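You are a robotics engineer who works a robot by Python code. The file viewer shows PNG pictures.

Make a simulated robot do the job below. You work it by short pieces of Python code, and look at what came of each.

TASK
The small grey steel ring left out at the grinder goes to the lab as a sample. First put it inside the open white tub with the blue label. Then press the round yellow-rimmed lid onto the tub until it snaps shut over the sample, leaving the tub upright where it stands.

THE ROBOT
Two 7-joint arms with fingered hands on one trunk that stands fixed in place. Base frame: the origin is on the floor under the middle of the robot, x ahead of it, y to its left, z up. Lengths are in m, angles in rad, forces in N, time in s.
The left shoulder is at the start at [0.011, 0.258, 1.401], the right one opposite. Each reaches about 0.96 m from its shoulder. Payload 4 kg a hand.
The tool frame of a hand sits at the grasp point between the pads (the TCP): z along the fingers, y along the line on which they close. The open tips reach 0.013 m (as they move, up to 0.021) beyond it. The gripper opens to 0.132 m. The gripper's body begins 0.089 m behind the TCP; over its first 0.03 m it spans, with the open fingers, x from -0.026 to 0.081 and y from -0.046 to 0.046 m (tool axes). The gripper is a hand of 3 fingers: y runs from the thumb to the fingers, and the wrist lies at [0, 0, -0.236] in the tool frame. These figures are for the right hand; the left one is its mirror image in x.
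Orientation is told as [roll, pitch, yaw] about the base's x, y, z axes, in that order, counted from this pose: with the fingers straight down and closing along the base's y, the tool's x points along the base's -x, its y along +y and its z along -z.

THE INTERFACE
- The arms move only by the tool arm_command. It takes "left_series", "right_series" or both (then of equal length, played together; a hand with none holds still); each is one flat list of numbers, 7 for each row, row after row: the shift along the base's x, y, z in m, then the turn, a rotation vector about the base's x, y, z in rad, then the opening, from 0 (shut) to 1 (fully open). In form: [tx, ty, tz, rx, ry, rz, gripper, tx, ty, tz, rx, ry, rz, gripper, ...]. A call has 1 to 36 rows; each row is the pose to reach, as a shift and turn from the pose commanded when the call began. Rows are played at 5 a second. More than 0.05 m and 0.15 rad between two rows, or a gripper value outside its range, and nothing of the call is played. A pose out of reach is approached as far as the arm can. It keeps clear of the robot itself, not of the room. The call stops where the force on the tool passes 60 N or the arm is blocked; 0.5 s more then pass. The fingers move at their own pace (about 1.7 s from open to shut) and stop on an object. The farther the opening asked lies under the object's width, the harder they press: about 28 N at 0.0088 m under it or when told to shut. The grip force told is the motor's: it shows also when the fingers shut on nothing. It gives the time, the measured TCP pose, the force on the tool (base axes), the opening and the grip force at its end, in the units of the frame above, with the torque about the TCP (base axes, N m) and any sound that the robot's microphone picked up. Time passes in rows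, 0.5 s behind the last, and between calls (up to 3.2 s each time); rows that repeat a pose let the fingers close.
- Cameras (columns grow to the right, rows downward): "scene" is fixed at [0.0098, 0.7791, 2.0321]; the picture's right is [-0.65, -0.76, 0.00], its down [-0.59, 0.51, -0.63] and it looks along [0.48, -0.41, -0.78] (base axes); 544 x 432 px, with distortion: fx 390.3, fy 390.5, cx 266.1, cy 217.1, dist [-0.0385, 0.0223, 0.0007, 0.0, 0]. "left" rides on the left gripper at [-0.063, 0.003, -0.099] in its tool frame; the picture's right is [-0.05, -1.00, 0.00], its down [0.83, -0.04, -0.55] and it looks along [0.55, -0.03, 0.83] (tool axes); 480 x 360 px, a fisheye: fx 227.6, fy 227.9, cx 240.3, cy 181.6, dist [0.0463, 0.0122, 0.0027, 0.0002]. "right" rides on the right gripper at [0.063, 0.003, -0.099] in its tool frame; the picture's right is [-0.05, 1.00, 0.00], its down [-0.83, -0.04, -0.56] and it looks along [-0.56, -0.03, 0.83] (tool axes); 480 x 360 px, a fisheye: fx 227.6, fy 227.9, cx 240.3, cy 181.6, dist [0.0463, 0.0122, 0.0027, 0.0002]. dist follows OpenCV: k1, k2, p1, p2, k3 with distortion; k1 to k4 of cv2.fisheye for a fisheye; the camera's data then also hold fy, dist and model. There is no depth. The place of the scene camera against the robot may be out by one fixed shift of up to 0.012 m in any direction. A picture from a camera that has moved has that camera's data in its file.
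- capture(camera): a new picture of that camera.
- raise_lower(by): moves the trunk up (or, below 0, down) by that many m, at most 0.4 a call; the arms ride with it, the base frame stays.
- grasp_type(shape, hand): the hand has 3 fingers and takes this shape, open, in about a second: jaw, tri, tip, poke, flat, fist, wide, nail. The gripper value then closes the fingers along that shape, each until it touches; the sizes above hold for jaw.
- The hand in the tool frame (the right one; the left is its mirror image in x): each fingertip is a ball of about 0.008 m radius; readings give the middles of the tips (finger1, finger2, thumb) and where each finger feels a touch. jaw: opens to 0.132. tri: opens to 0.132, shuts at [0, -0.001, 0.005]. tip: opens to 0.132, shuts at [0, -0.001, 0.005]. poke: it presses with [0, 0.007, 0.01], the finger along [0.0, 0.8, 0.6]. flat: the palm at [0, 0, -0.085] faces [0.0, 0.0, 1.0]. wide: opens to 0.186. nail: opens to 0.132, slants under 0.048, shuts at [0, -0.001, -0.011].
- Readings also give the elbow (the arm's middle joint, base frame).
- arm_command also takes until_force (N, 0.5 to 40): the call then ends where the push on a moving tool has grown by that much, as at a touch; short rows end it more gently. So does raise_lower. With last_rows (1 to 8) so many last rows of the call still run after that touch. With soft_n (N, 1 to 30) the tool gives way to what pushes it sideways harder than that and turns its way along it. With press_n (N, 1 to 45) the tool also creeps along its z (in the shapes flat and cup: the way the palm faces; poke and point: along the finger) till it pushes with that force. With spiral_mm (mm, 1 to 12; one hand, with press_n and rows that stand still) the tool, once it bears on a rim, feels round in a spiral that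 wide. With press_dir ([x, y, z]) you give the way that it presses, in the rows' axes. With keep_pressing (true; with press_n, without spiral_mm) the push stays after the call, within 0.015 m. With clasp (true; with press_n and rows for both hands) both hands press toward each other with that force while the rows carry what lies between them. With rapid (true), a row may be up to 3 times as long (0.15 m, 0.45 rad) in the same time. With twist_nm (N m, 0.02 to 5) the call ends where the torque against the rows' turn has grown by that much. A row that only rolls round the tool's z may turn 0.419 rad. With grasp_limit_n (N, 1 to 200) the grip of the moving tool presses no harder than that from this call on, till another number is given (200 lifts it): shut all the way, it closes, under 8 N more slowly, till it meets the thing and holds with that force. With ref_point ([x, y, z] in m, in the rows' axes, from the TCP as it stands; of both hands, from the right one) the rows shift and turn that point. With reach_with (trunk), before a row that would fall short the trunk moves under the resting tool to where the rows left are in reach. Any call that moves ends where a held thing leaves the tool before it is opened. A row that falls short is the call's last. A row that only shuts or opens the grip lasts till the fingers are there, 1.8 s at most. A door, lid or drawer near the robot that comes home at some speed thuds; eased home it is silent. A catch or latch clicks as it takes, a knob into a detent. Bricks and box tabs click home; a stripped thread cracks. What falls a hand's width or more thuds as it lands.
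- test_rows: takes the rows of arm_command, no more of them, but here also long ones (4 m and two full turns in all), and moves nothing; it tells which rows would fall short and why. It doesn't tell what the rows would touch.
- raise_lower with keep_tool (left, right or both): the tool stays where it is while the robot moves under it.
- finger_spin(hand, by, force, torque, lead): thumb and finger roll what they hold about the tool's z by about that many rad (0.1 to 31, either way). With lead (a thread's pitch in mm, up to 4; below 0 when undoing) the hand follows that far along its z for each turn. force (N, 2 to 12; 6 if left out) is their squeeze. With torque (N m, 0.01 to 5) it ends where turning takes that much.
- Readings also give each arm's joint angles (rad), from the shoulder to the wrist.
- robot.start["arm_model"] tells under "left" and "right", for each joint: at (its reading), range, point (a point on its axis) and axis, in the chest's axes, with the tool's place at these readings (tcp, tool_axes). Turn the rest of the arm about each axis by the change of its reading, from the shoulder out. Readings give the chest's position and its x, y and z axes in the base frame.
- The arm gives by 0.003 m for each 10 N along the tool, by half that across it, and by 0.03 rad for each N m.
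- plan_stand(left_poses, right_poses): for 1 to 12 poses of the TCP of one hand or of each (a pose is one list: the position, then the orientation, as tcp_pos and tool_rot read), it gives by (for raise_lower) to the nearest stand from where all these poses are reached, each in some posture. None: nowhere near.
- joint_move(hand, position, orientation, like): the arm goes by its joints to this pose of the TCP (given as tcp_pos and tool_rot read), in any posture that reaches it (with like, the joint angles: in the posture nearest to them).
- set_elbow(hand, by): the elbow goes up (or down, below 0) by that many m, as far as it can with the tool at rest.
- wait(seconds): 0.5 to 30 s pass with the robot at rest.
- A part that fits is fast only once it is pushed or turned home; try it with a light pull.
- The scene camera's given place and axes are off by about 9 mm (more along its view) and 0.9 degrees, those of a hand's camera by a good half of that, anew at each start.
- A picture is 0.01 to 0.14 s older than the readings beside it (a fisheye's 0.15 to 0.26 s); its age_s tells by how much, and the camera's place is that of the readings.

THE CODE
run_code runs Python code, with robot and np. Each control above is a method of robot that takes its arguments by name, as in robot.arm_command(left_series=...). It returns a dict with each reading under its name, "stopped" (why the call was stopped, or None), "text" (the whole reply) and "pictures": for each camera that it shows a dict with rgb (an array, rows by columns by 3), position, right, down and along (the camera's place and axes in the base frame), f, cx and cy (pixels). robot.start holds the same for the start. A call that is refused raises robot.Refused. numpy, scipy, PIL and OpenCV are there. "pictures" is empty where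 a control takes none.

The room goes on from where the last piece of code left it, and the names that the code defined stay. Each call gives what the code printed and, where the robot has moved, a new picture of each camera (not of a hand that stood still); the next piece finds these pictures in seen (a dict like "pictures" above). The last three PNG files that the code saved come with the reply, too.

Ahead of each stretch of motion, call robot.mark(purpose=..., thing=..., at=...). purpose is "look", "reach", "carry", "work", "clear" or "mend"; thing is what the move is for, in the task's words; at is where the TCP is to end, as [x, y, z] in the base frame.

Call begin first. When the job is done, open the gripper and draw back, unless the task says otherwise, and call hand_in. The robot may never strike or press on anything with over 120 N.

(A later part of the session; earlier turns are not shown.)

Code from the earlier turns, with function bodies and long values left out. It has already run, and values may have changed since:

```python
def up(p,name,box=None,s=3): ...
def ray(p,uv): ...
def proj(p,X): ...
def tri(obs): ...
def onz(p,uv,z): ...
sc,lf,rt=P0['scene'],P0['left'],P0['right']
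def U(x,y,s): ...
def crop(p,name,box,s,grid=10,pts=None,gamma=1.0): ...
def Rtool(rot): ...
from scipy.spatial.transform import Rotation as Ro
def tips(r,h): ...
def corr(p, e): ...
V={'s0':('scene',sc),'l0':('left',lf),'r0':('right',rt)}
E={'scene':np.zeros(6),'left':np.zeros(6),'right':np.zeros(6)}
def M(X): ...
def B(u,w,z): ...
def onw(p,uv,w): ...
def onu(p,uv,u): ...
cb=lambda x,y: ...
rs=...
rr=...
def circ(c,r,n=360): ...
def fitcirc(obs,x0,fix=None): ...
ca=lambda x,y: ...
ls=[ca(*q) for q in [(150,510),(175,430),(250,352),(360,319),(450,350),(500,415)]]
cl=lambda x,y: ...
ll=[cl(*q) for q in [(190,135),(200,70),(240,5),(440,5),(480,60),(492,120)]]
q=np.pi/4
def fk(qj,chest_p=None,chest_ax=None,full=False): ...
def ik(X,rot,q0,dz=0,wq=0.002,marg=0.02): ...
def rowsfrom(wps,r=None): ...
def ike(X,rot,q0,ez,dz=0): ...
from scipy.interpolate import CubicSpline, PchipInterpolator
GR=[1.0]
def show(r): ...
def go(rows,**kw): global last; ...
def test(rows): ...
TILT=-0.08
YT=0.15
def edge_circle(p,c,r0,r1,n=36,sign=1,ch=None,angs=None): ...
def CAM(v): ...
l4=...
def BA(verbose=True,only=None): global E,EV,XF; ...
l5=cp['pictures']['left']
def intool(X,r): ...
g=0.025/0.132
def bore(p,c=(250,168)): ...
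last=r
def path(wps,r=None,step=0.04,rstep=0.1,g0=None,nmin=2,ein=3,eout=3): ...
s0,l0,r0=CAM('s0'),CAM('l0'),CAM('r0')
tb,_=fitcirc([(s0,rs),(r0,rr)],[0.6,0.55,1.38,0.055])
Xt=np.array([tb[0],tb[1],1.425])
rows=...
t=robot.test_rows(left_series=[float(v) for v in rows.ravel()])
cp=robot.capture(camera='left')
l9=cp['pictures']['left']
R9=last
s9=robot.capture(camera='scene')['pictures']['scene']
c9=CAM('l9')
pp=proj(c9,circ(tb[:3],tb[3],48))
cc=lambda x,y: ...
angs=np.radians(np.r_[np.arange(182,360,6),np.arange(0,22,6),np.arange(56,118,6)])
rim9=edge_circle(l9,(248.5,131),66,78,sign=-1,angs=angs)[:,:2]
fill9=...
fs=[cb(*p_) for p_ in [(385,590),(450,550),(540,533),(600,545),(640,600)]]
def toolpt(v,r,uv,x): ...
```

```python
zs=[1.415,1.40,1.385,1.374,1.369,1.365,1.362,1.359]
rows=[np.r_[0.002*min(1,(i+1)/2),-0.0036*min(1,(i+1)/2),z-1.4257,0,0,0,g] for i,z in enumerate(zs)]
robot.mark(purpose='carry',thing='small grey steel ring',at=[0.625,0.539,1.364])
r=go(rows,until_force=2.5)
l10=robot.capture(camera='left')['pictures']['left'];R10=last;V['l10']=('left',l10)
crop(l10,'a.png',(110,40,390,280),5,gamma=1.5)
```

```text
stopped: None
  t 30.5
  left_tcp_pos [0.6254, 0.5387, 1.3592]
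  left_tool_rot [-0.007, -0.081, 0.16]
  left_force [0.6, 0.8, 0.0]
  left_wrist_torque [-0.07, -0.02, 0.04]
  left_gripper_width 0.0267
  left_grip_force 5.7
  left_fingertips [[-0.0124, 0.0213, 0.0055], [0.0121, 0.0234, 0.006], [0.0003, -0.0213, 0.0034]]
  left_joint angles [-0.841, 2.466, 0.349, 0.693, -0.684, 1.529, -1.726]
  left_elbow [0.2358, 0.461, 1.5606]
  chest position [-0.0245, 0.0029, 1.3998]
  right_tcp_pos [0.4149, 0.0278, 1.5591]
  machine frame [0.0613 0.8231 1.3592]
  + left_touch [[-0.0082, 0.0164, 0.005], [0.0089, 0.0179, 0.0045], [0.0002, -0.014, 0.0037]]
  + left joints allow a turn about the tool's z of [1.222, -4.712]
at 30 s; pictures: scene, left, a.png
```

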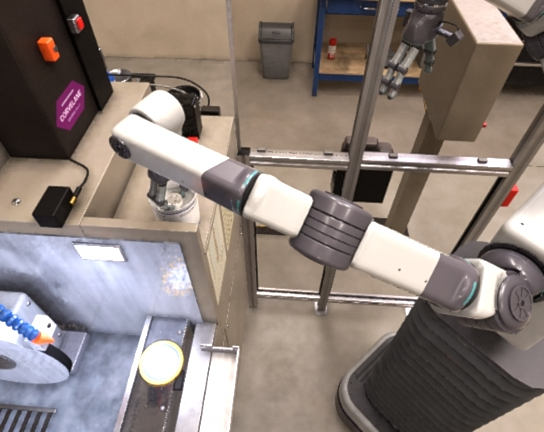

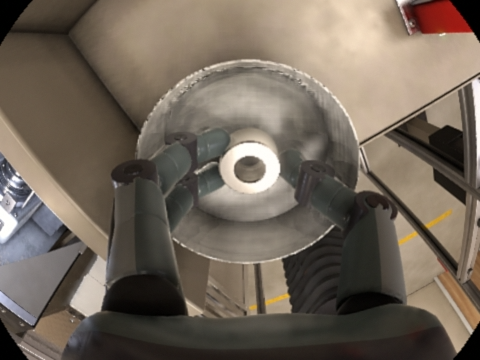

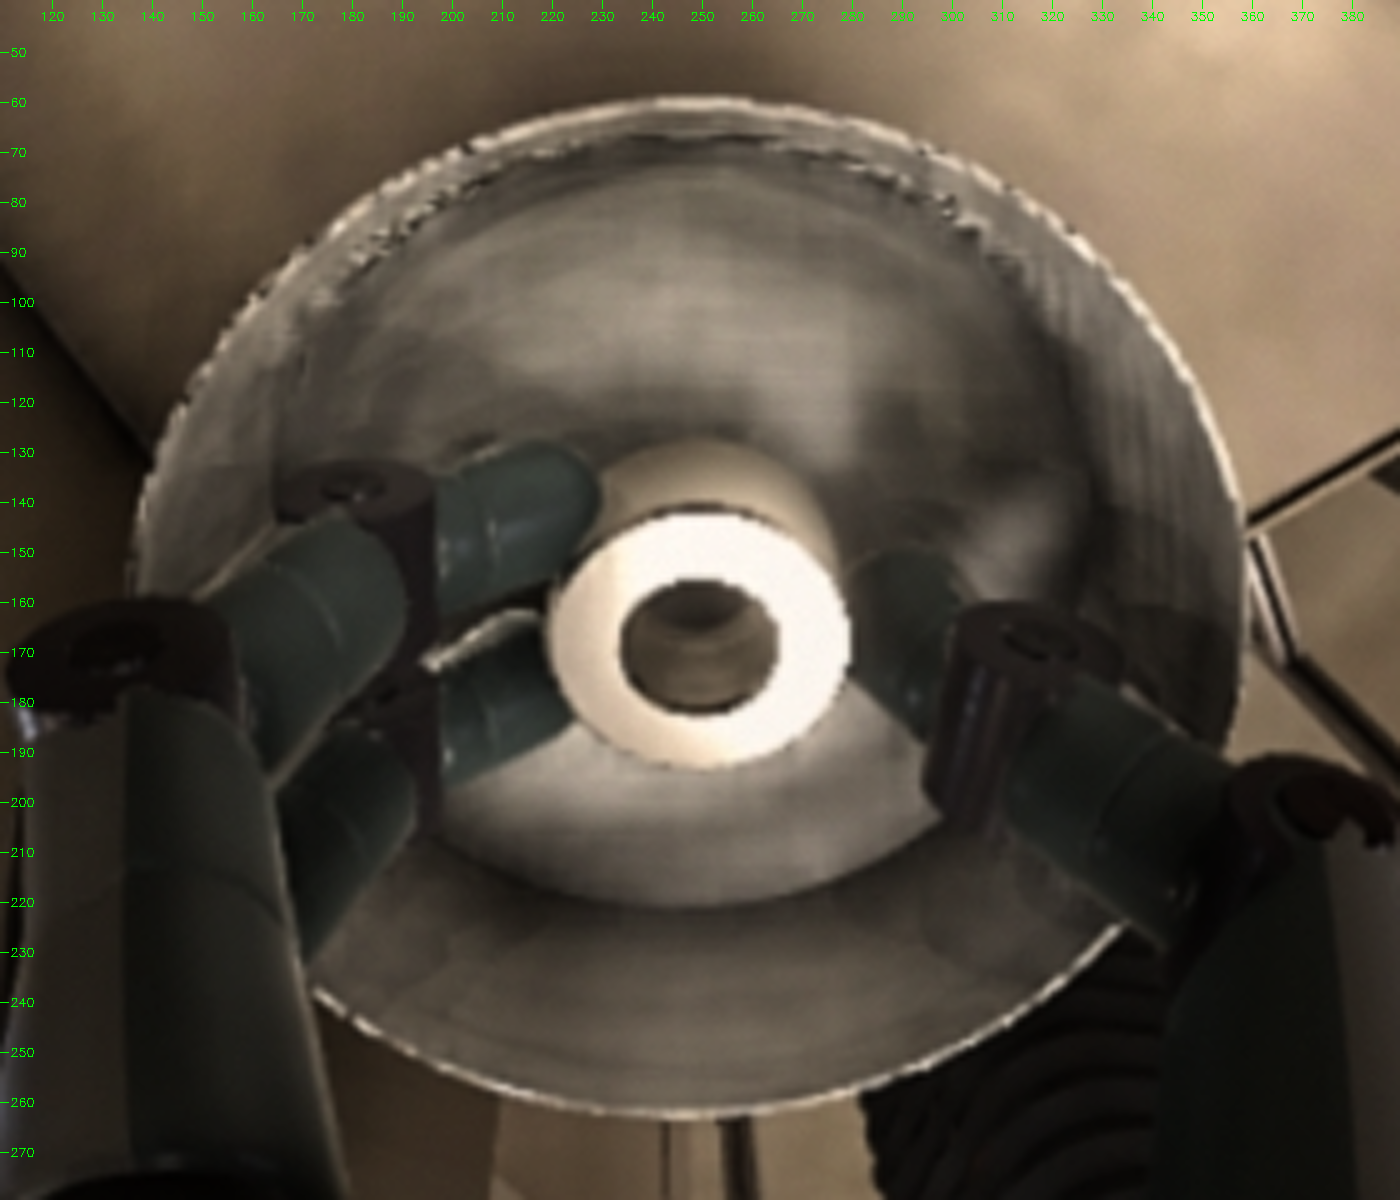

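```python
c10=CAM('l10')
angs=np.radians(np.r_[np.arange(186,360,5),np.arange(0,12,5),np.arange(40,132,5)])
rim10=edge_circle(l10,(248,161),96,116,sign=-1,angs=angs)[:,:2]
cd=lambda x,y:(110+(x+.5)/5-.5,40+(y+.5)/5-.5)
fill10=[cd(*p_) for p_ in [(440,835),(540,885),(690,908),(820,885),(940,820),(1088,480),(1075,390),(275,450),(290,370)]]
for nm,ob in [('l9+l10',[(c9,rim9),(c10,rim10)]),('all',[(CAM('s0'),rs),(CAM('r0'),rr),(c9,rim9),(c10,rim10)])]:
    print(nm,fitcirc(ob,[0.625,0.542,1.38,0.055]))
for z in (1.376,1.379,1.382):print(fitcirc([(c9,rim9)],[0.625,0.542,z,0.055],{2:(z,1e-5)}),fitcirc([(c10,rim10)],[0.625,0.542,z,0.055],{2:(z,1e-5)}))
print('fill',fitcirc([(c9,fill9),(c10,fill10)],[0.625,0.542,1.35,0.052]))
for rad in (0.052,0.053,0.054):print('fill',fitcirc([(c10,fill10)],[0.625,0.542,1.35,rad],{3:(rad,1e-5)}))
f=fitcirc([(c10,rim10)],[0.625,0.542,1.38,0.055],{2:(1.38,1e-5)})[0]
crop(l10,'a.png',(110,40,390,280),5,pts=np.vstack([proj(c10,circ(f[:3],f[3],60))]),gamma=1.0)
```

```text
l9+l10 (array([0.6238, 0.5432, 1.3826, 0.0552]), np.float64(1.15))
all (array([0.6238, 0.5432, 1.3825, 0.0552]), np.float64(1.11))
(array([0.6213, 0.5422, 1.376 , 0.0573]), np.float64(0.89)) (array([0.6202, 0.5422, 1.376 , 0.0592]), np.float64(1.17))
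(array([0.6223, 0.5426, 1.379 , 0.0563]), np.float64(0.89)) (array([0.6219, 0.5427, 1.379 , 0.0574]), np.float64(1.17))
(array([0.6232, 0.5429, 1.382 , 0.0552]), np.float64(0.89)) (array([0.6236, 0.5432, 1.382 , 0.0556]), np.float64(1.17))
fill (array([0.6227, 0.5431, 1.3429, 0.053 ]), np.float64(0.9))
fill (array([0.6246, 0.5439, 1.3462, 0.052 ]), np.float64(0.6))
fill (array([0.6236, 0.5436, 1.3438, 0.053 ]), np.float64(0.6))
fill (array([0.6226, 0.5433, 1.3413, 0.054 ]), np.float64(0.6))
at 30 s; pictures: a.png
```

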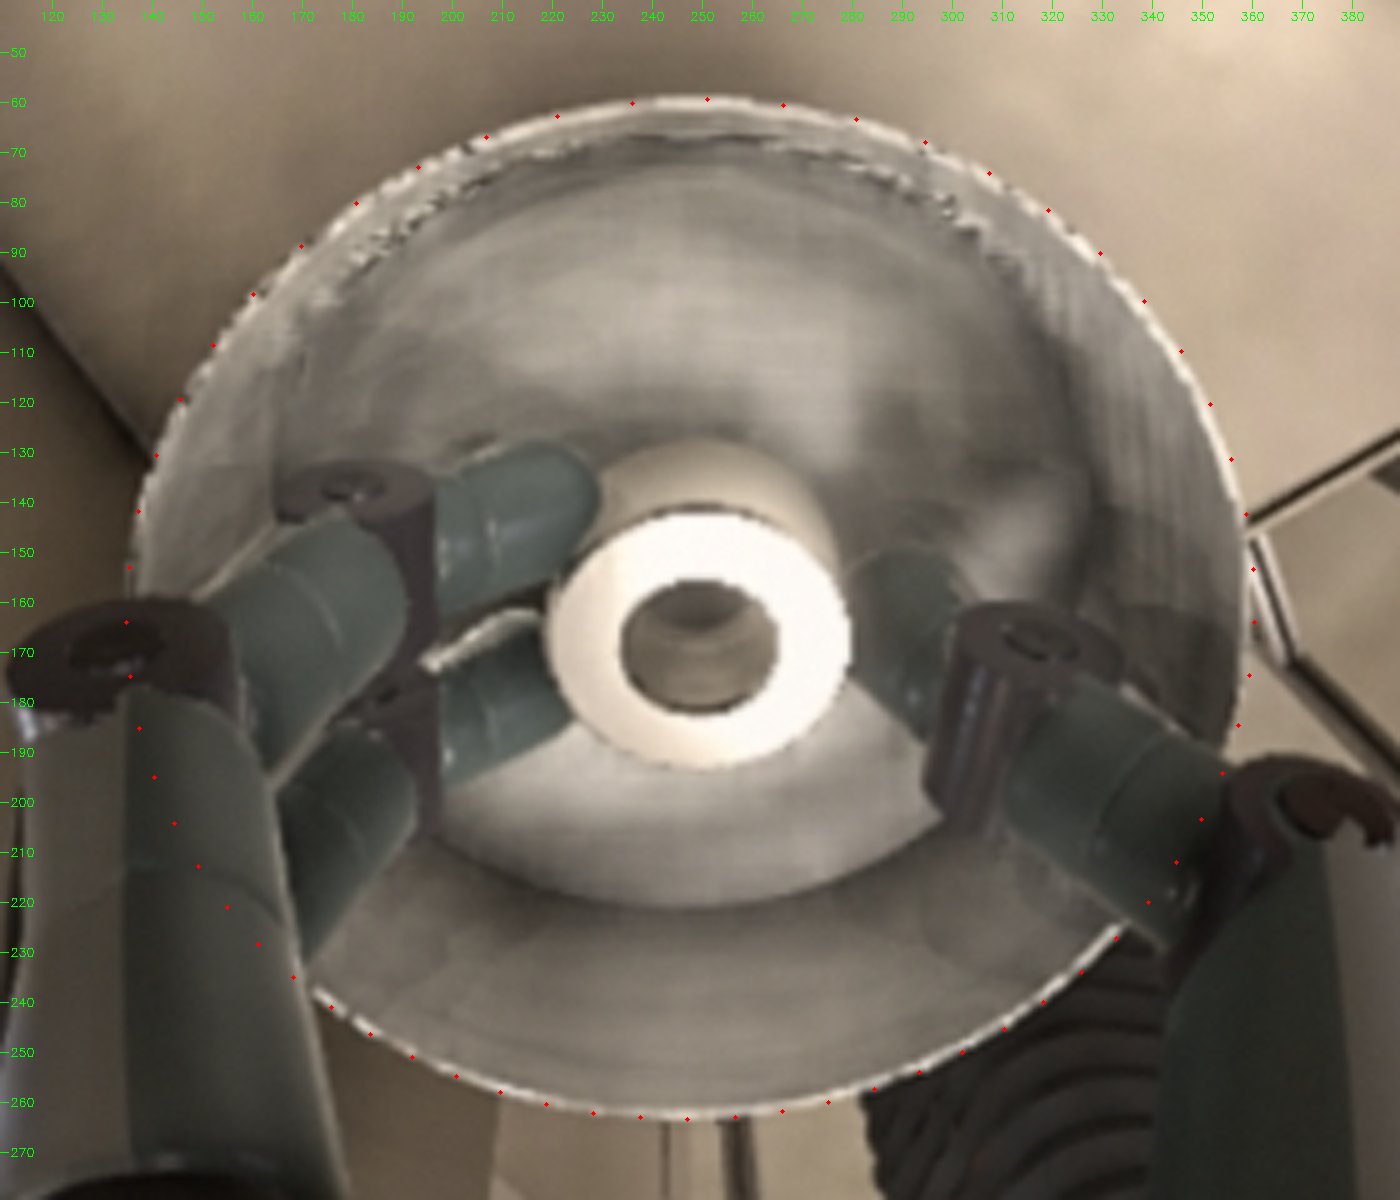

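```python
crop(l4,'a.png',(320,0,480,130),8)
crop(l5,'b.png',(345,0,480,150),8)
```

```text
at 30 s; pictures: a.png, b.png
```

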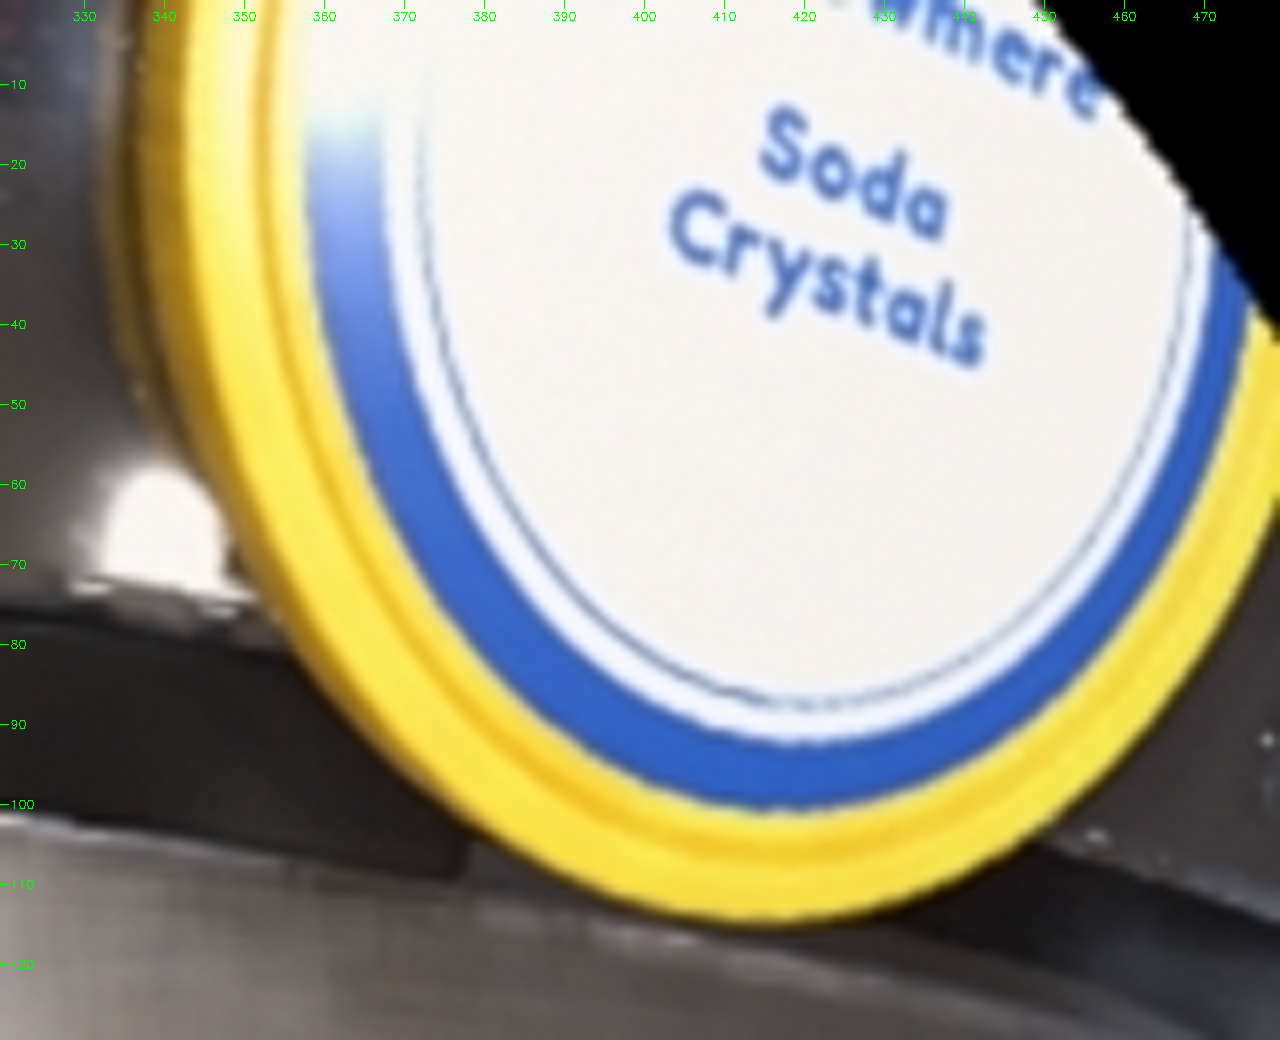

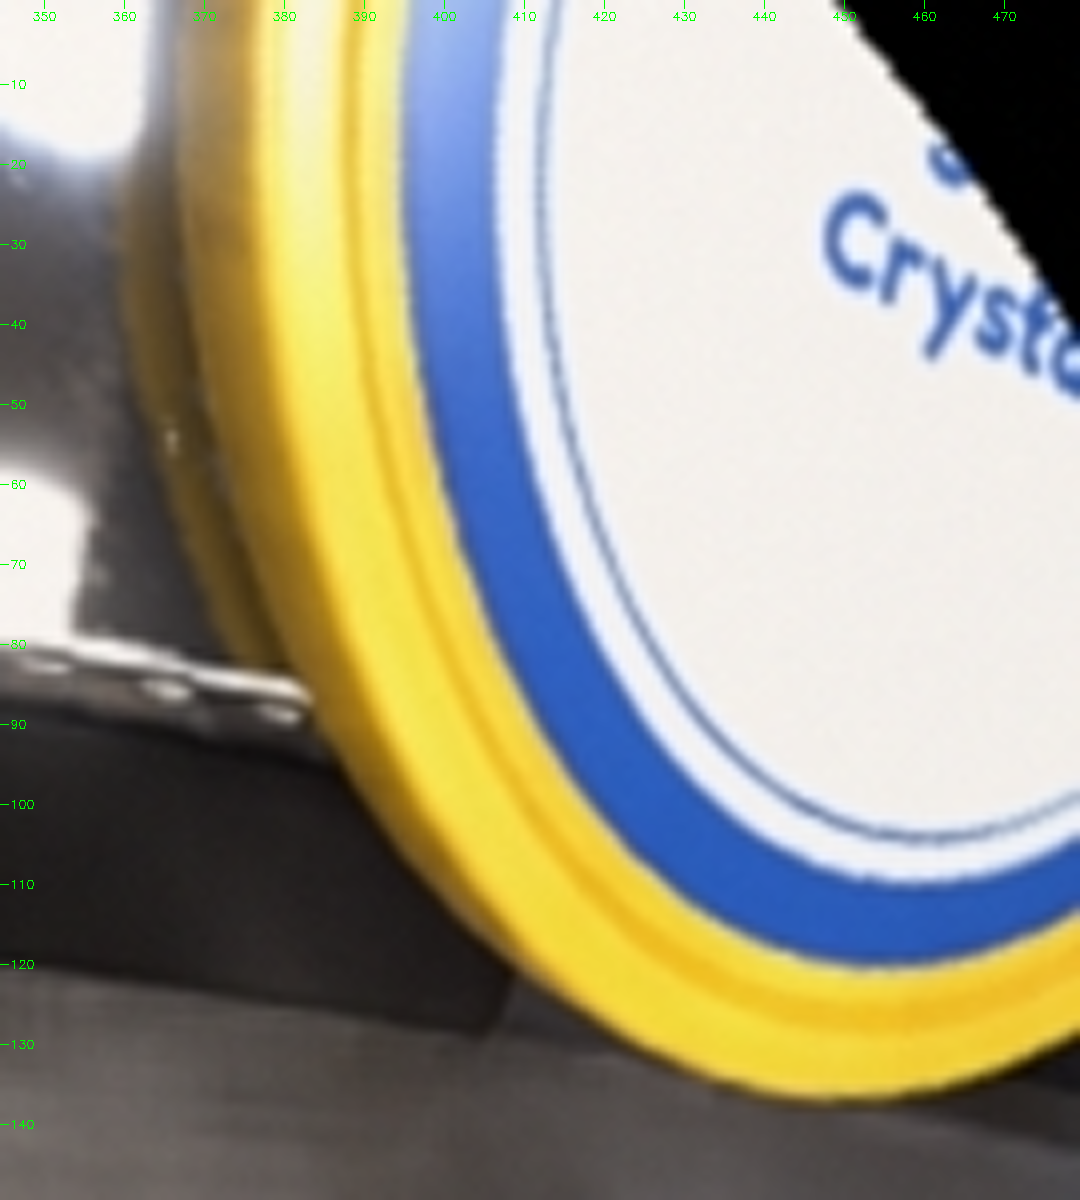

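```python
c4,c5=CAM('l4'),CAM('l5')
p4=lambda x,y:(320+(x+.5)/8-.5,(y+.5)/8-.5)
p5=lambda x,y:(345+(x+.5)/8-.5,(y+.5)/8-.5)
# outer edge of the blue band
yb=lambda im:im[...,2]-im[...,0]
def refine(p,pts,c,ch,sign,w=3):
    out=[]
    for uv in pts:
        d=np.array(uv)-c;r_=np.linalg.norm(d);a=np.arctan2(d[1],d[0])
        out.append(edge_circle(p,c,r_-w,r_+w,sign=sign,ch=ch,angs=[a])[0,:2])
    return out
bl4=refine(l4,[p4(*t) for t in [(306,200),(330,370),(400,550),(500,690),(640,785),(780,813),(920,785),(1060,690),(1170,545),(1235,380)]],np.array([418,30.]),yb,-1)
bl5=refine(l5,[p5(*t) for t in [(402,150),(412,350),(450,530),(530,720),(640,865),(760,945),(880,966),(1000,948),(1070,915)]],np.array([465,35.]),yb,-1)
print('blue',fitcirc([(c4,bl4),(c5,bl5)],[0.486,0.752,0.99,0.048]))
bl0=edge_circle(lf,(132,14.5),12,17.5,sign=-1,ch=yb,angs=np.radians(np.arange(-30,210,15)))[:,:2]
print('blue+l0',fitcirc([(c4,bl4),(c5,bl5),(CAM('l0'),bl0)],[0.486,0.752,0.99,0.048]))
top4=[p4(*t) for t in [(185,30),(185,180),(205,350),(250,510),(330,670),(450,805),(600,895),(770,925),(920,905),(1060,810),(1180,675),(1275,510)]]
top5=[p5(*t) for t in [(255,30),(258,200),(285,420),(340,640),(420,830),(540,985),(680,1070),(840,1103),(980,1080),(1070,1040)]]
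print('top',fitcirc([(c4,top4),(c5,top5)],[0.486,0.752,0.99,0.058]))
print('top all',fitcirc([(c4,top4),(c5,top5),(CAM('s0'),ls),(CAM('l0'),ll)],[0.486,0.752,0.99,0.058]))
ft=fitcirc([(c4,top4),(c5,top5)],[0.486,0.752,0.99,0.058])[0]
bot4=[p4(*t) for t in [(138,80),(138,200),(155,350),(195,480),(290,650)]]
bot5=[p5(*t) for t in [(180,80),(182,250),(205,420),(255,590),(340,770),(430,890)]]
for dr in (0,0.001):print('bottom',fitcirc([(c4,bot4),(c5,bot5)],[ft[0],ft[1],0.98,0.058],{0:(ft[0],1e-5),1:(ft[1],1e-5),3:(ft[3]+dr,1e-5)}))
print(M(ft[:3]))
print('table edge',tri([(c4,p4(200,592)),(c5,p5(250,683))]))
```

```text
blue (array([0.4794, 0.7548, 0.9919, 0.0459]), np.float64(0.23))
blue+l0 (array([0.4832, 0.7524, 0.9874, 0.0476]), np.float64(0.47))
top (array([0.4785, 0.7544, 0.9928, 0.0545]), np.float64(0.41))
top all (array([0.484 , 0.752 , 0.9878, 0.0579]), np.float64(0.78))
bottom (array([0.4785, 0.7544, 0.9849, 0.0545]), np.float64(0.23))
bottom (array([0.4785, 0.7544, 0.9872, 0.0555]), np.float64(0.52))
[-0.1951  0.8718  0.9928]
table edge (array([0.4196, 0.7607, 0.9901]), [0.0001, 0.0001])
at 30 s; pictures: none, as the robot has not moved
```

```python
s0=CAM('s0')
for nm,t in [('table near',(541,152)),('rail near',(256,127)),('rail far',(222,124)),('table far',(262,136)),('sill inner',(615,187)),('sill outer',(770,182))]:
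    print(nm,M(onu(s0,ca(*t),-0.052)))
# lines along u seen in scene and left start views
def line_u(obs):
    A=[];b=[]
    for p,uv in obs:
        o,d=ray(p,uv);o=M(o);d=np.array([(d[0]-d[1])/2**.5,(d[0]+d[1])/2**.5,d[2]])
        n=np.array([d[2],-d[1]]);n/=np.linalg.norm(n);A.append(n);b.append(n@o[1:])
    return np.linalg.lstsq(np.array(A),np.array(b),rcond=None)[0].round(4)
crop(sc,'a.png',(110,305,200,432),10,gamma=1.6)
crop(lf,'b.png',(60,0,160,100),12,gamma=1.0)
crop(rt,'c.png',(410,50,480,140),12,gamma=1.6)
```

```text
table near [-0.052   0.8364  0.9621]
rail near [-0.052   0.9418  0.9656]
rail far [-0.052   0.9545  0.9661]
table far [-0.052   0.9413  0.9582]
sill inner [-0.052   0.8128  0.9361]
sill outer [-0.052   0.7532  0.9503]
at 30 s; pictures: a.png, b.png, c.png
```

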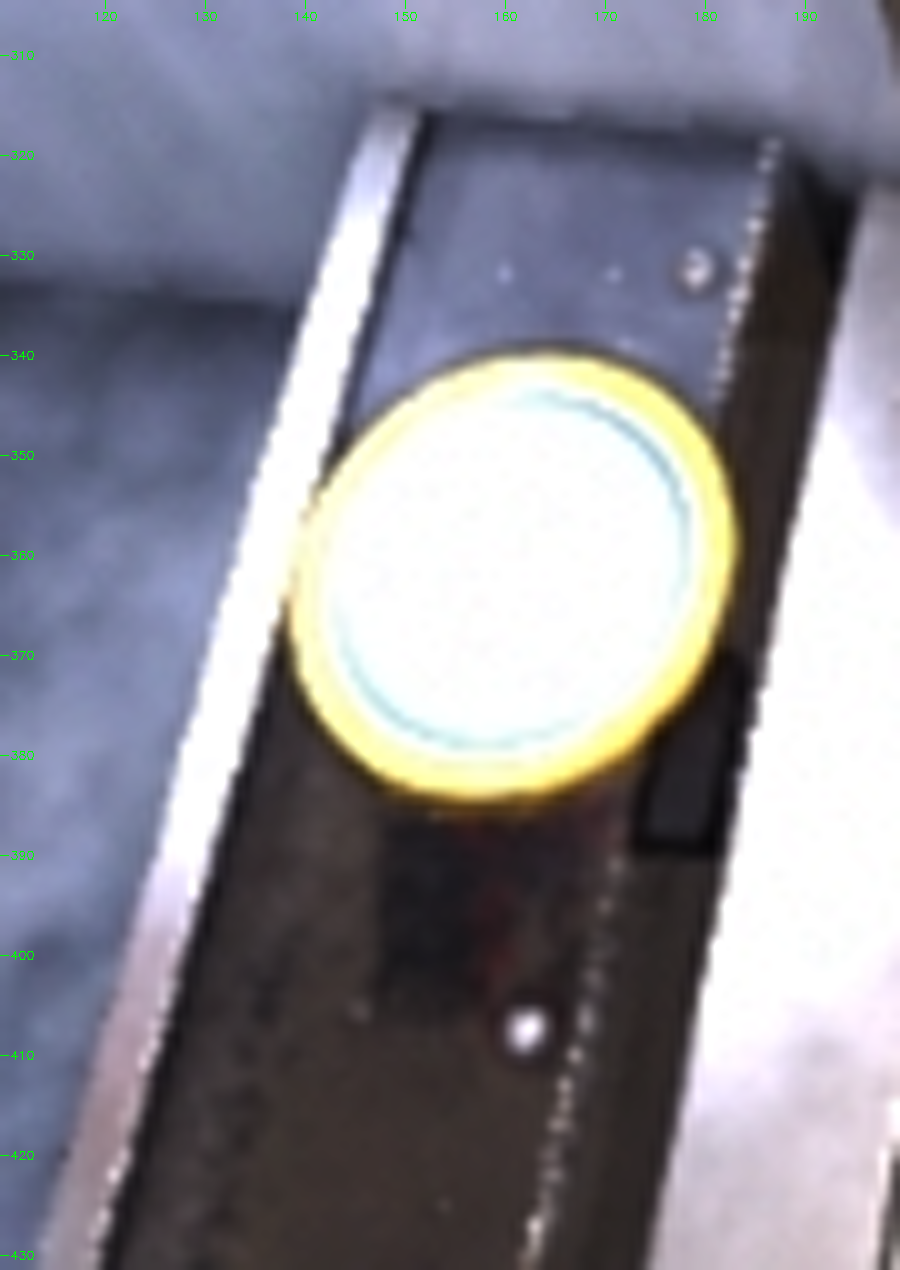

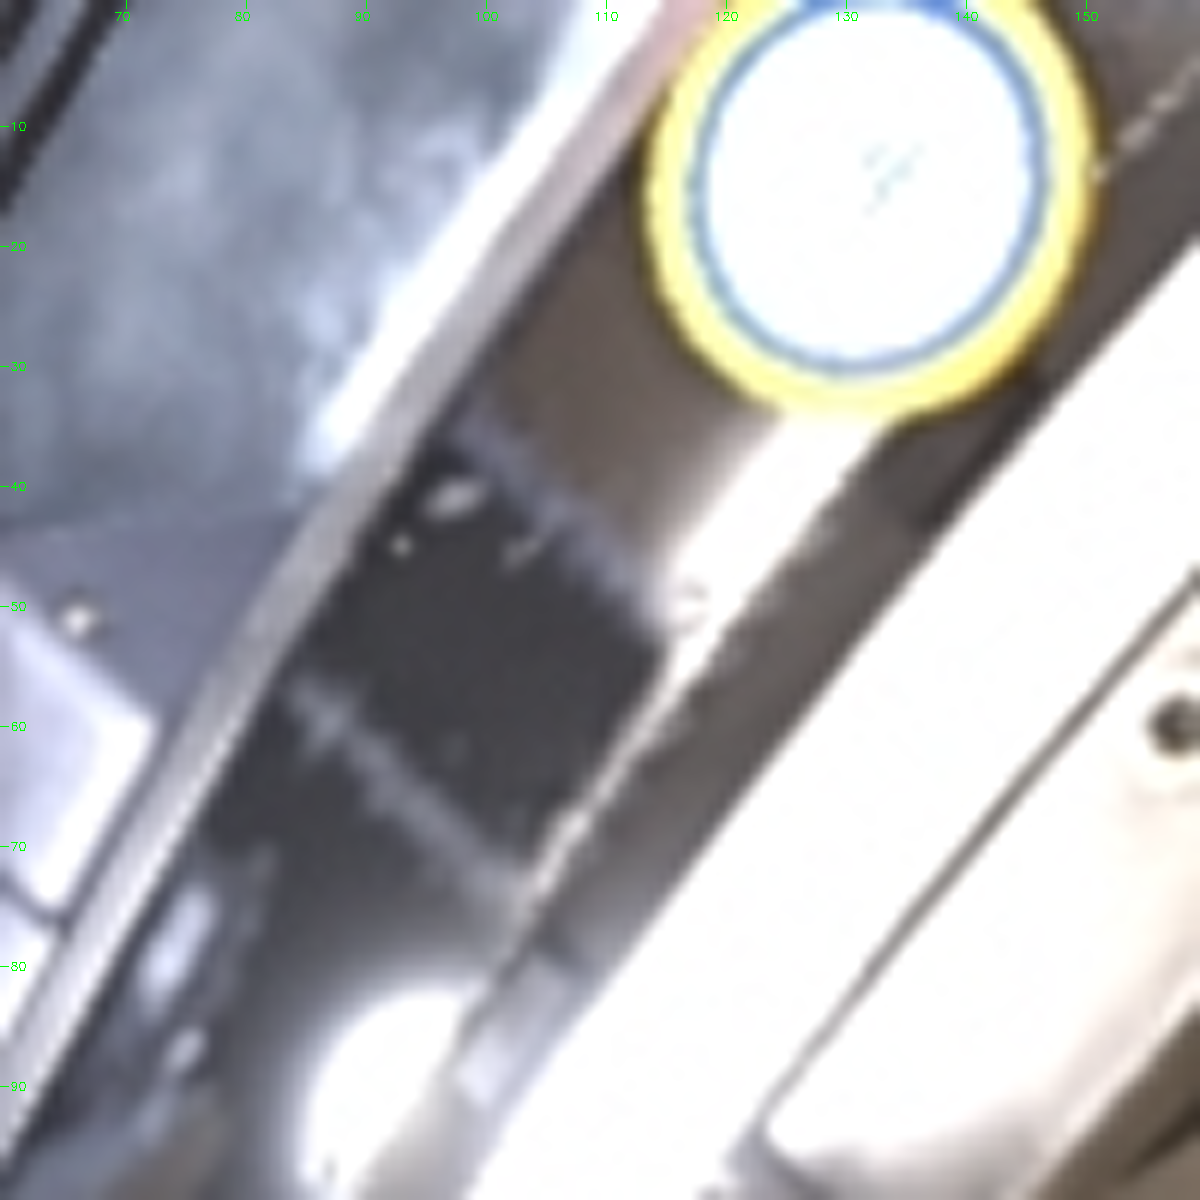

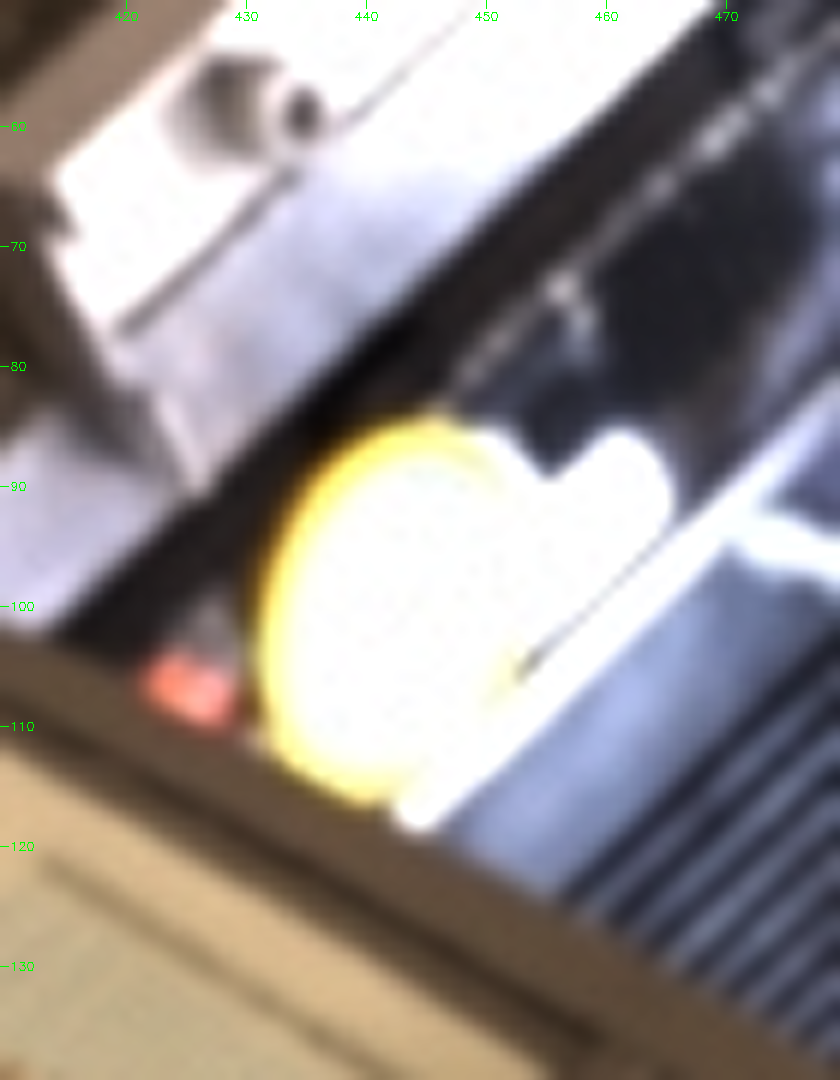

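```python
GR[0]=g
gr=0.036/0.132
p_=np.array(last['left_tcp_pos'])
out=[(p_+[-0.002,0,0.04],[0,TILT,YT],gr),(B(0.045,0.818,1.428),[0,TILT,0.19],gr),(B(-0.03,0.815,1.438),[0,-0.07,0.36],0.45),(B(-0.135,0.83,1.42),[0,-0.05,0.6],0.75),(B(-0.186,0.86,1.345),[0,-0.02,0.75],0.95),(B(-0.19,0.874,1.25),[0,0,q],1.0)]
rows=path(out,step=0.03,g0=gr,ein=3,eout=3)
chk=np.vstack([rows,rows[-1]+[0,0,-0.065,0,0,0,0]])
t=robot.test_rows(left_series=[float(v) for v in chk.ravel()]);print(len(rows),t['text'])
print(np.c_[M(rows[:,:3]+p_),rows[:,6].round(2)])
for dz in (-0.15,-0.18,-0.2,-0.22,-0.25):
    x,e1,e2=ik(B(-0.19,0.874,0.99),[0,0,q],np.array([-0.8,2.15,0,0.7,-0.55,1.3,-1.5]),dz);print(dz,x.round(2),round(e1,4))
```

```text
17 every row is in reach
left fingertips at the last pose, as now bent (base frame): [[0.477, 0.777, 1.18], [0.459, 0.76, 1.179], [0.499, 0.738, 1.181]]
[[ 6.1200e-02  8.2300e-01  1.3696e+00  2.7000e-01]
 [ 6.0500e-02  8.2230e-01  1.3895e+00  2.7000e-01]
 [ 5.2800e-02  8.1970e-01  1.4196e+00  2.7000e-01]
 [ 3.2300e-02  8.1630e-01  1.4319e+00  2.9000e-01]
 [ 1.3000e-03  8.1470e-01  1.4365e+00  3.6000e-01]
 [-3.0800e-02  8.1500e-01  1.4380e+00  4.5000e-01]
 [-6.1900e-02  8.1680e-01  1.4362e+00  5.3000e-01]
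 [-9.3800e-02  8.1980e-01  1.4315e+00  6.2000e-01]
 [-1.2210e-01  8.2530e-01  1.4246e+00  7.1000e-01]
 [-1.4340e-01  8.3410e-01  1.4150e+00  7.8000e-01]
 [-1.6320e-01  8.4490e-01  1.3943e+00  8.6000e-01]
 [-1.7920e-01  8.5480e-01  1.3666e+00  9.2000e-01]
 [-1.8700e-01  8.6100e-01  1.3392e+00  9.6000e-01]
 [-1.9060e-01  8.6550e-01  1.3115e+00  9.8000e-01]
 [-1.9200e-01  8.6990e-01  1.2817e+00  9.9000e-01]
 [-1.9110e-01  8.7270e-01  1.2608e+00  1.0000e+00]
 [-1.9000e-01  8.7400e-01  1.2500e+00  1.0000e+00]]
-0.15 [-1.02  2.14  0.02  0.69 -0.5   1.24 -1.53] 0.0
-0.18 [-0.95  2.15 -0.    0.69 -0.53  1.29 -1.52] 0.0
-0.2 [-0.91  2.15 -0.01  0.68 -0.54  1.32 -1.52] 0.0
-0.22 [-0.87  2.16 -0.02  0.67 -0.55  1.36 -1.52] 0.0
-0.25 [-0.84  2.18 -0.03  0.65 -0.56  1.42 -1.53] 0.0
at 30 s; pictures: scene
```

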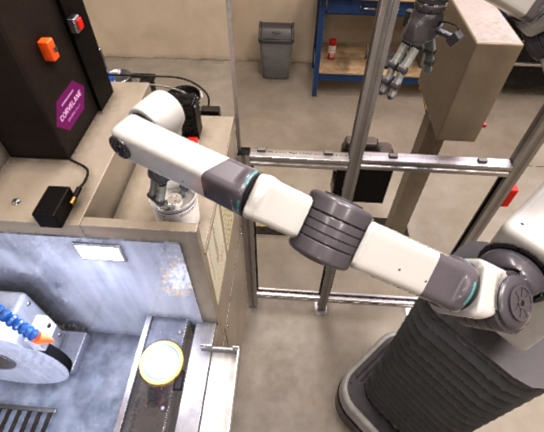

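```python
rows=path([(p_+[-0.001,0,0.035],[0,TILT,YT],gr),(B(0.056,0.823,1.424),[0,TILT,YT],gr)],step=0.02,g0=gr,ein=3,eout=2)
rows=np.vstack([np.r_[0,0,0,0,0,0,gr],np.r_[0,0,0,0,0,0,gr],rows])
robot.mark(purpose='clear',thing='small grey steel ring',at=[float(v) for v in B(0.056,0.823,1.424)])
r=go(rows)
l11=robot.capture(camera='left')['pictures']['left'];R11=last;V['l11']=('left',l11)
c11=CAM('l11')
crop(l11,'a.png',(160,45,340,215),7,pts=proj(c11,circ([0.6238,0.5432,1.3825],0.0552,48)))
```

```text
stopped: None
  t 33.4
  left_tcp_pos [0.6221, 0.5418, 1.4232]
  left_tool_rot [-0.002, -0.078, 0.143]
  left_force [-0.4, -0.5, -0.7]
  left_wrist_torque [-0.01, -0.03, 0.02]
  left_gripper_width 0.0349
  left_grip_force 0.1
  left_fingertips [[-0.0119, 0.0245, 0.0056], [0.0122, 0.0266, 0.0053], [0.0002, -0.0268, 0.0043]]
  left_joint angles [-0.859, 2.539, 0.339, 0.483, -0.639, 1.691, -1.817]
  left_elbow [0.2467, 0.4446, 1.5646]
  chest position [-0.0243, 0.0022, 1.3998]
  right_tcp_pos [0.4153, 0.0271, 1.559]
  machine frame [0.0568 0.823  1.4232]
  + left joints allow a turn about the tool's z of [1.222, -4.712]
at 33 s; pictures: scene, left, a.png
```

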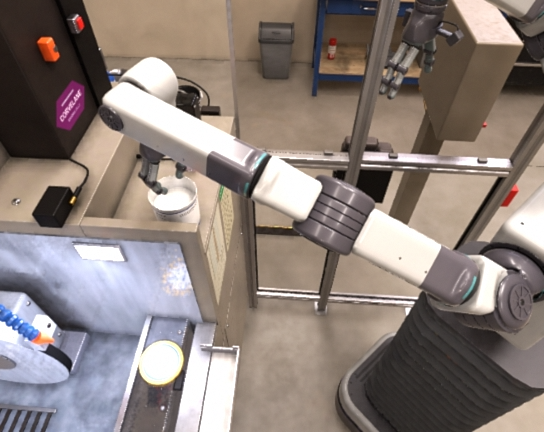

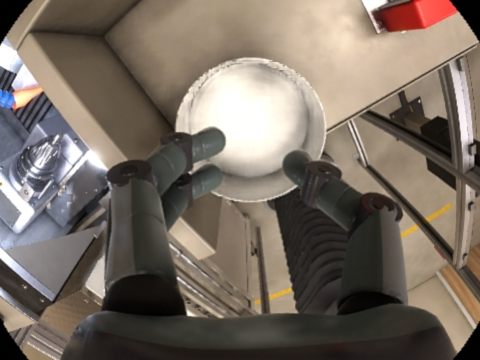

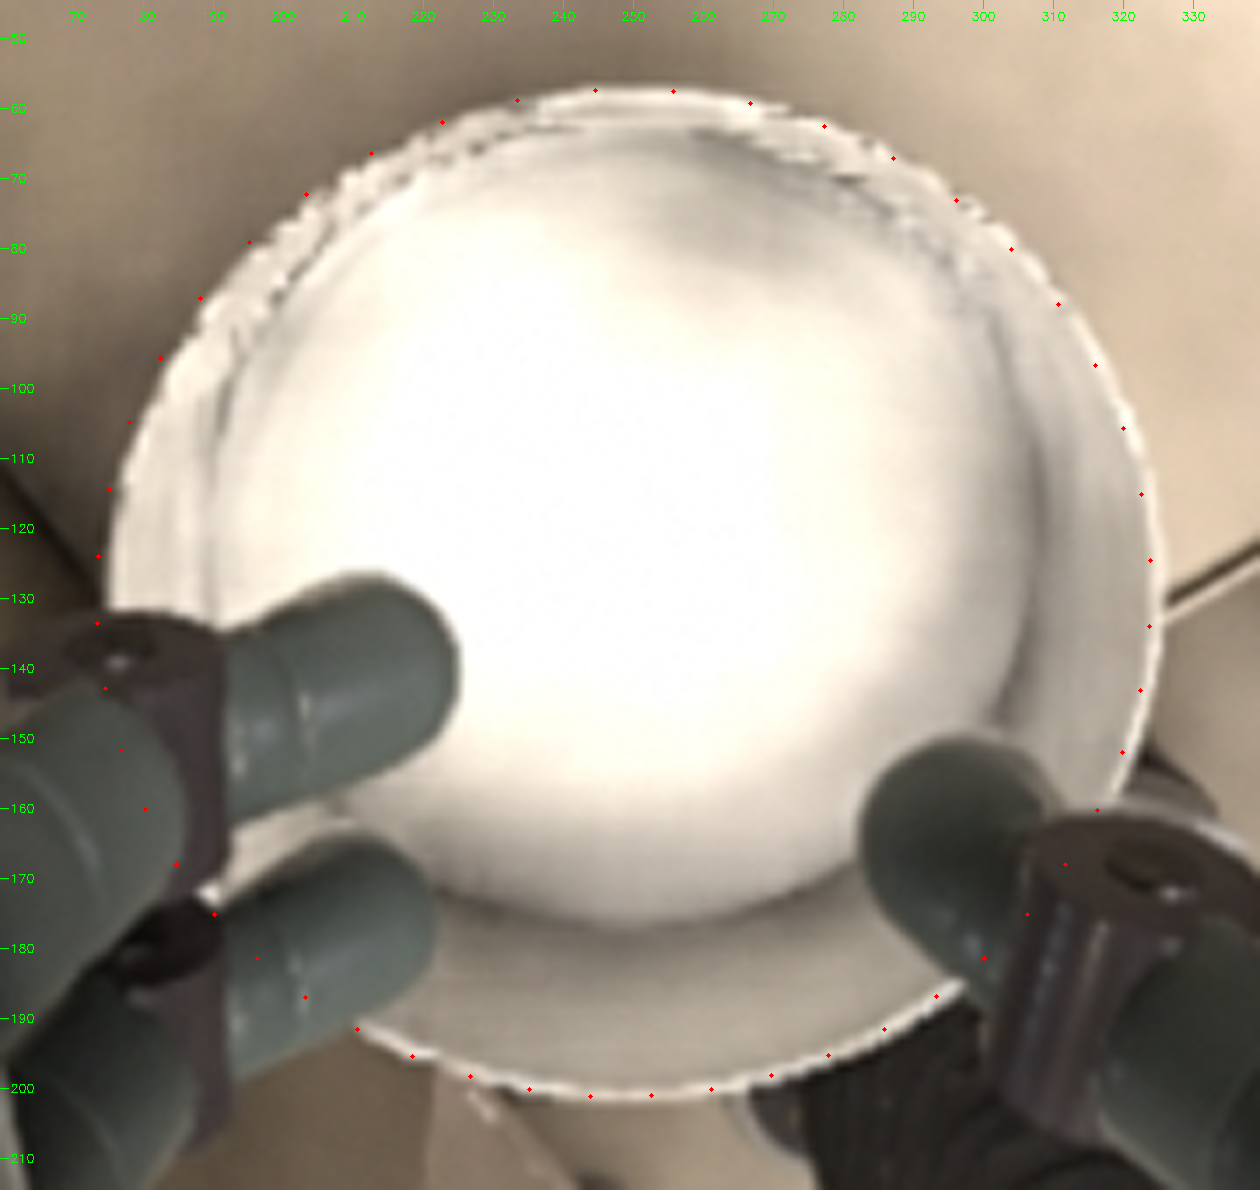

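```python
out=[(B(-0.03,0.815,1.436),[0,-0.07,0.36],0.45),(B(-0.135,0.83,1.42),[0,-0.05,0.6],0.75),(B(-0.186,0.86,1.345),[0,-0.02,0.75],0.95),(B(-0.19,0.874,1.225),[0,0,q],1.0)]
rows=path(out,step=0.032,ein=3,eout=3)
chk=np.vstack([rows,rows[-1]+[0,0,-0.07,0,0,0,0]])
t=robot.test_rows(left_series=[float(v) for v in chk.ravel()]);print(len(rows),t['text'])
if 'every row is in reach' in t['text']:
    robot.mark(purpose='reach',thing='round yellow-rimmed lid',at=[0.484,0.752,0.993])
    r=go(rows)
    if r['stopped'] is None:
        r=robot.raise_lower(by=-0.17);last=r;show(r);print(r['chest axes'],r['right_elbow'])
```

```text
15 every row is in reach
left fingertips at the last pose, as now bent (base frame): [[0.474, 0.779, 1.151], [0.457, 0.763, 1.151], [0.503, 0.734, 1.151]]
stopped: None
  t 37.8
  left_tcp_pos [0.483, 0.7541, 1.225]
  left_tool_rot [0.006, 0.002, 0.789]
  left_force [-0.5, -0.2, 0.2]
  left_wrist_torque [0.0, 0.0, 0.02]
  left_gripper_width 0.1304
  left_grip_force 0.1
  left_fingertips [[-0.0117, 0.0736, 0.0061], [0.0122, 0.0745, 0.0049], [0.0002, -0.0738, 0.0037]]
  left_joint angles [-0.848, 2.105, 0.166, 0.665, -0.766, 1.433, -1.464]
  left_elbow [0.1649, 0.5482, 1.4935]
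  chest position [-0.0248, 0.0039, 1.4021]
  right_tcp_pos [0.415, 0.0272, 1.5591]
  machine frame [-0.1917  0.8748  1.225 ]
  + left joints allow a turn about the tool's z of [1.571, -4.538]
stopped: None
  t 40.4
  left_tcp_pos [0.4819, 0.7536, 1.0582]
  left_tool_rot [0.006, 0.002, 0.789]
  left_force [0.9, 0.3, 0.0]
  left_wrist_torque [0.02, -0.01, -0.05]
  left_gripper_width 0.1304
  left_grip_force 0.1
  left_fingertips [[-0.0117, 0.0736, 0.0061], [0.0122, 0.0745, 0.0049], [0.0002, -0.0738, 0.0037]]
  left_joint angles [-0.456, 2.068, -0.063, 0.857, -0.805, 1.393, -1.435]
  left_elbow [0.1615, 0.5605, 1.343]
  chest position [0.0108, 0.0027, 1.2271]
  right_tcp_pos [0.412, 0.0272, 1.3906]
  machine frame [-0.1921  0.8736  1.0582]
[[0.9935, -0.0003, -0.1136], [0.0, 1.0, -0.0026], [0.1136, 0.0025, 0.9935]] [0.2983, -0.2957, 1.4524]
at 40 s; pictures: scene, right, left
```

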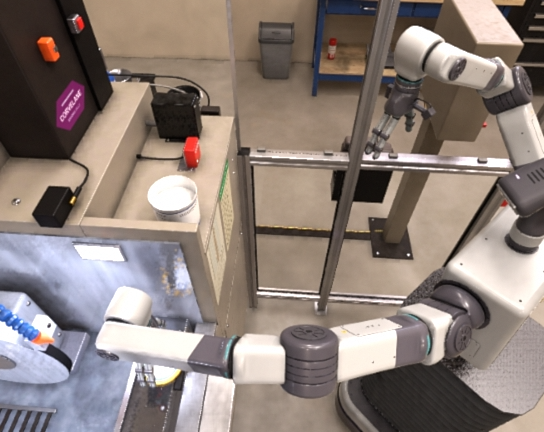

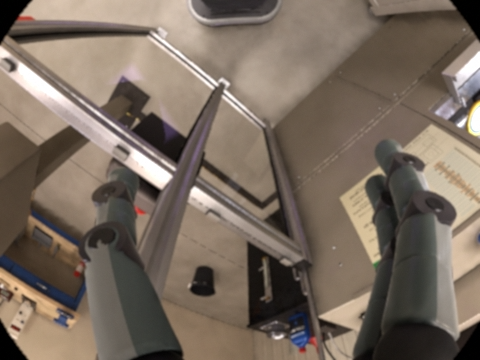

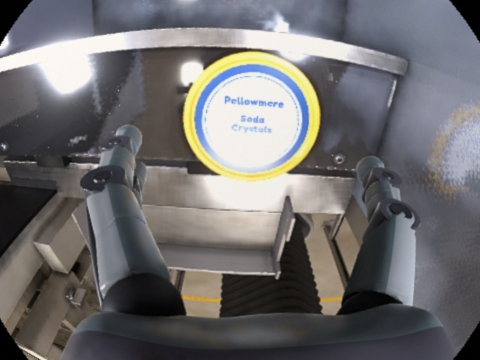

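```python
print(last['right_force'],last['right_joint angles'])
l12=robot.capture(camera='left')['pictures']['left'];R12=last;V['l12']=('left',l12)
c12=CAM('l12')
ye=lambda im:(im[...,0]+im[...,1])/2-im[...,2]
out12=edge_circle(l12,(252,116),60,75,sign=-1,ch=ye,n=60)
bl12=edge_circle(l12,(252,116),48,62,sign=-1,ch=yb,n=60)
print('blue',fitcirc([(c4,bl4),(c5,bl5),(c12,bl12[:,:2]),(CAM('l0'),bl0)],[0.486,0.752,0.99,0.048]))
print('top',fitcirc([(c4,top4),(c5,top5),(c12,out12[:,:2])],[0.486,0.752,0.99,0.058]))
for z in (0.985,0.988,0.991,0.994):print(z,fitcirc([(c12,out12[:,:2])],[0.486,0.752,z,0.058],{2:(z,1e-5)}),fitcirc([(c12,bl12[:,:2])],[0.486,0.752,z,0.048],{2:(z,1e-5)}))
crop(l12,'a.png',(170,20,340,200),7,pts=np.vstack([out12[:,:2],bl12[:,:2]]))
crop(l12,'b.png',(0,0,480,300),3,grid=20,pts=proj(c12,np.array([XF[n] for n in ('lscrew','rscrew','br1','br2','trayA','sill')])))
```

```text
[-0.3, 0.7, 0.5] [2.395, 0.206, -1.283, 1.438, 2.276, -2.011, -0.068]
blue (array([0.4834, 0.7512, 0.9877, 0.0479]), np.float64(0.72))
top (array([0.4835, 0.7513, 0.9878, 0.0577]), np.float64(0.57))
0.985 (array([0.4829, 0.7502, 0.985 , 0.0587]), np.float64(0.27)) (array([0.4826, 0.7501, 0.985 , 0.0489]), np.float64(0.28))
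0.988 (array([0.4835, 0.7511, 0.988 , 0.0577]), np.float64(0.27)) (array([0.4832, 0.7509, 0.988 , 0.0481]), np.float64(0.28))
0.991 (array([0.4841, 0.752 , 0.991 , 0.0568]), np.float64(0.27)) (array([0.4839, 0.7518, 0.991 , 0.0473]), np.float64(0.28))
0.994 (array([0.4847, 0.7528, 0.994 , 0.0558]), np.float64(0.27)) (array([0.4845, 0.7527, 0.994 , 0.0465]), np.float64(0.28))
at 40 s; pictures: a.png, b.png
```

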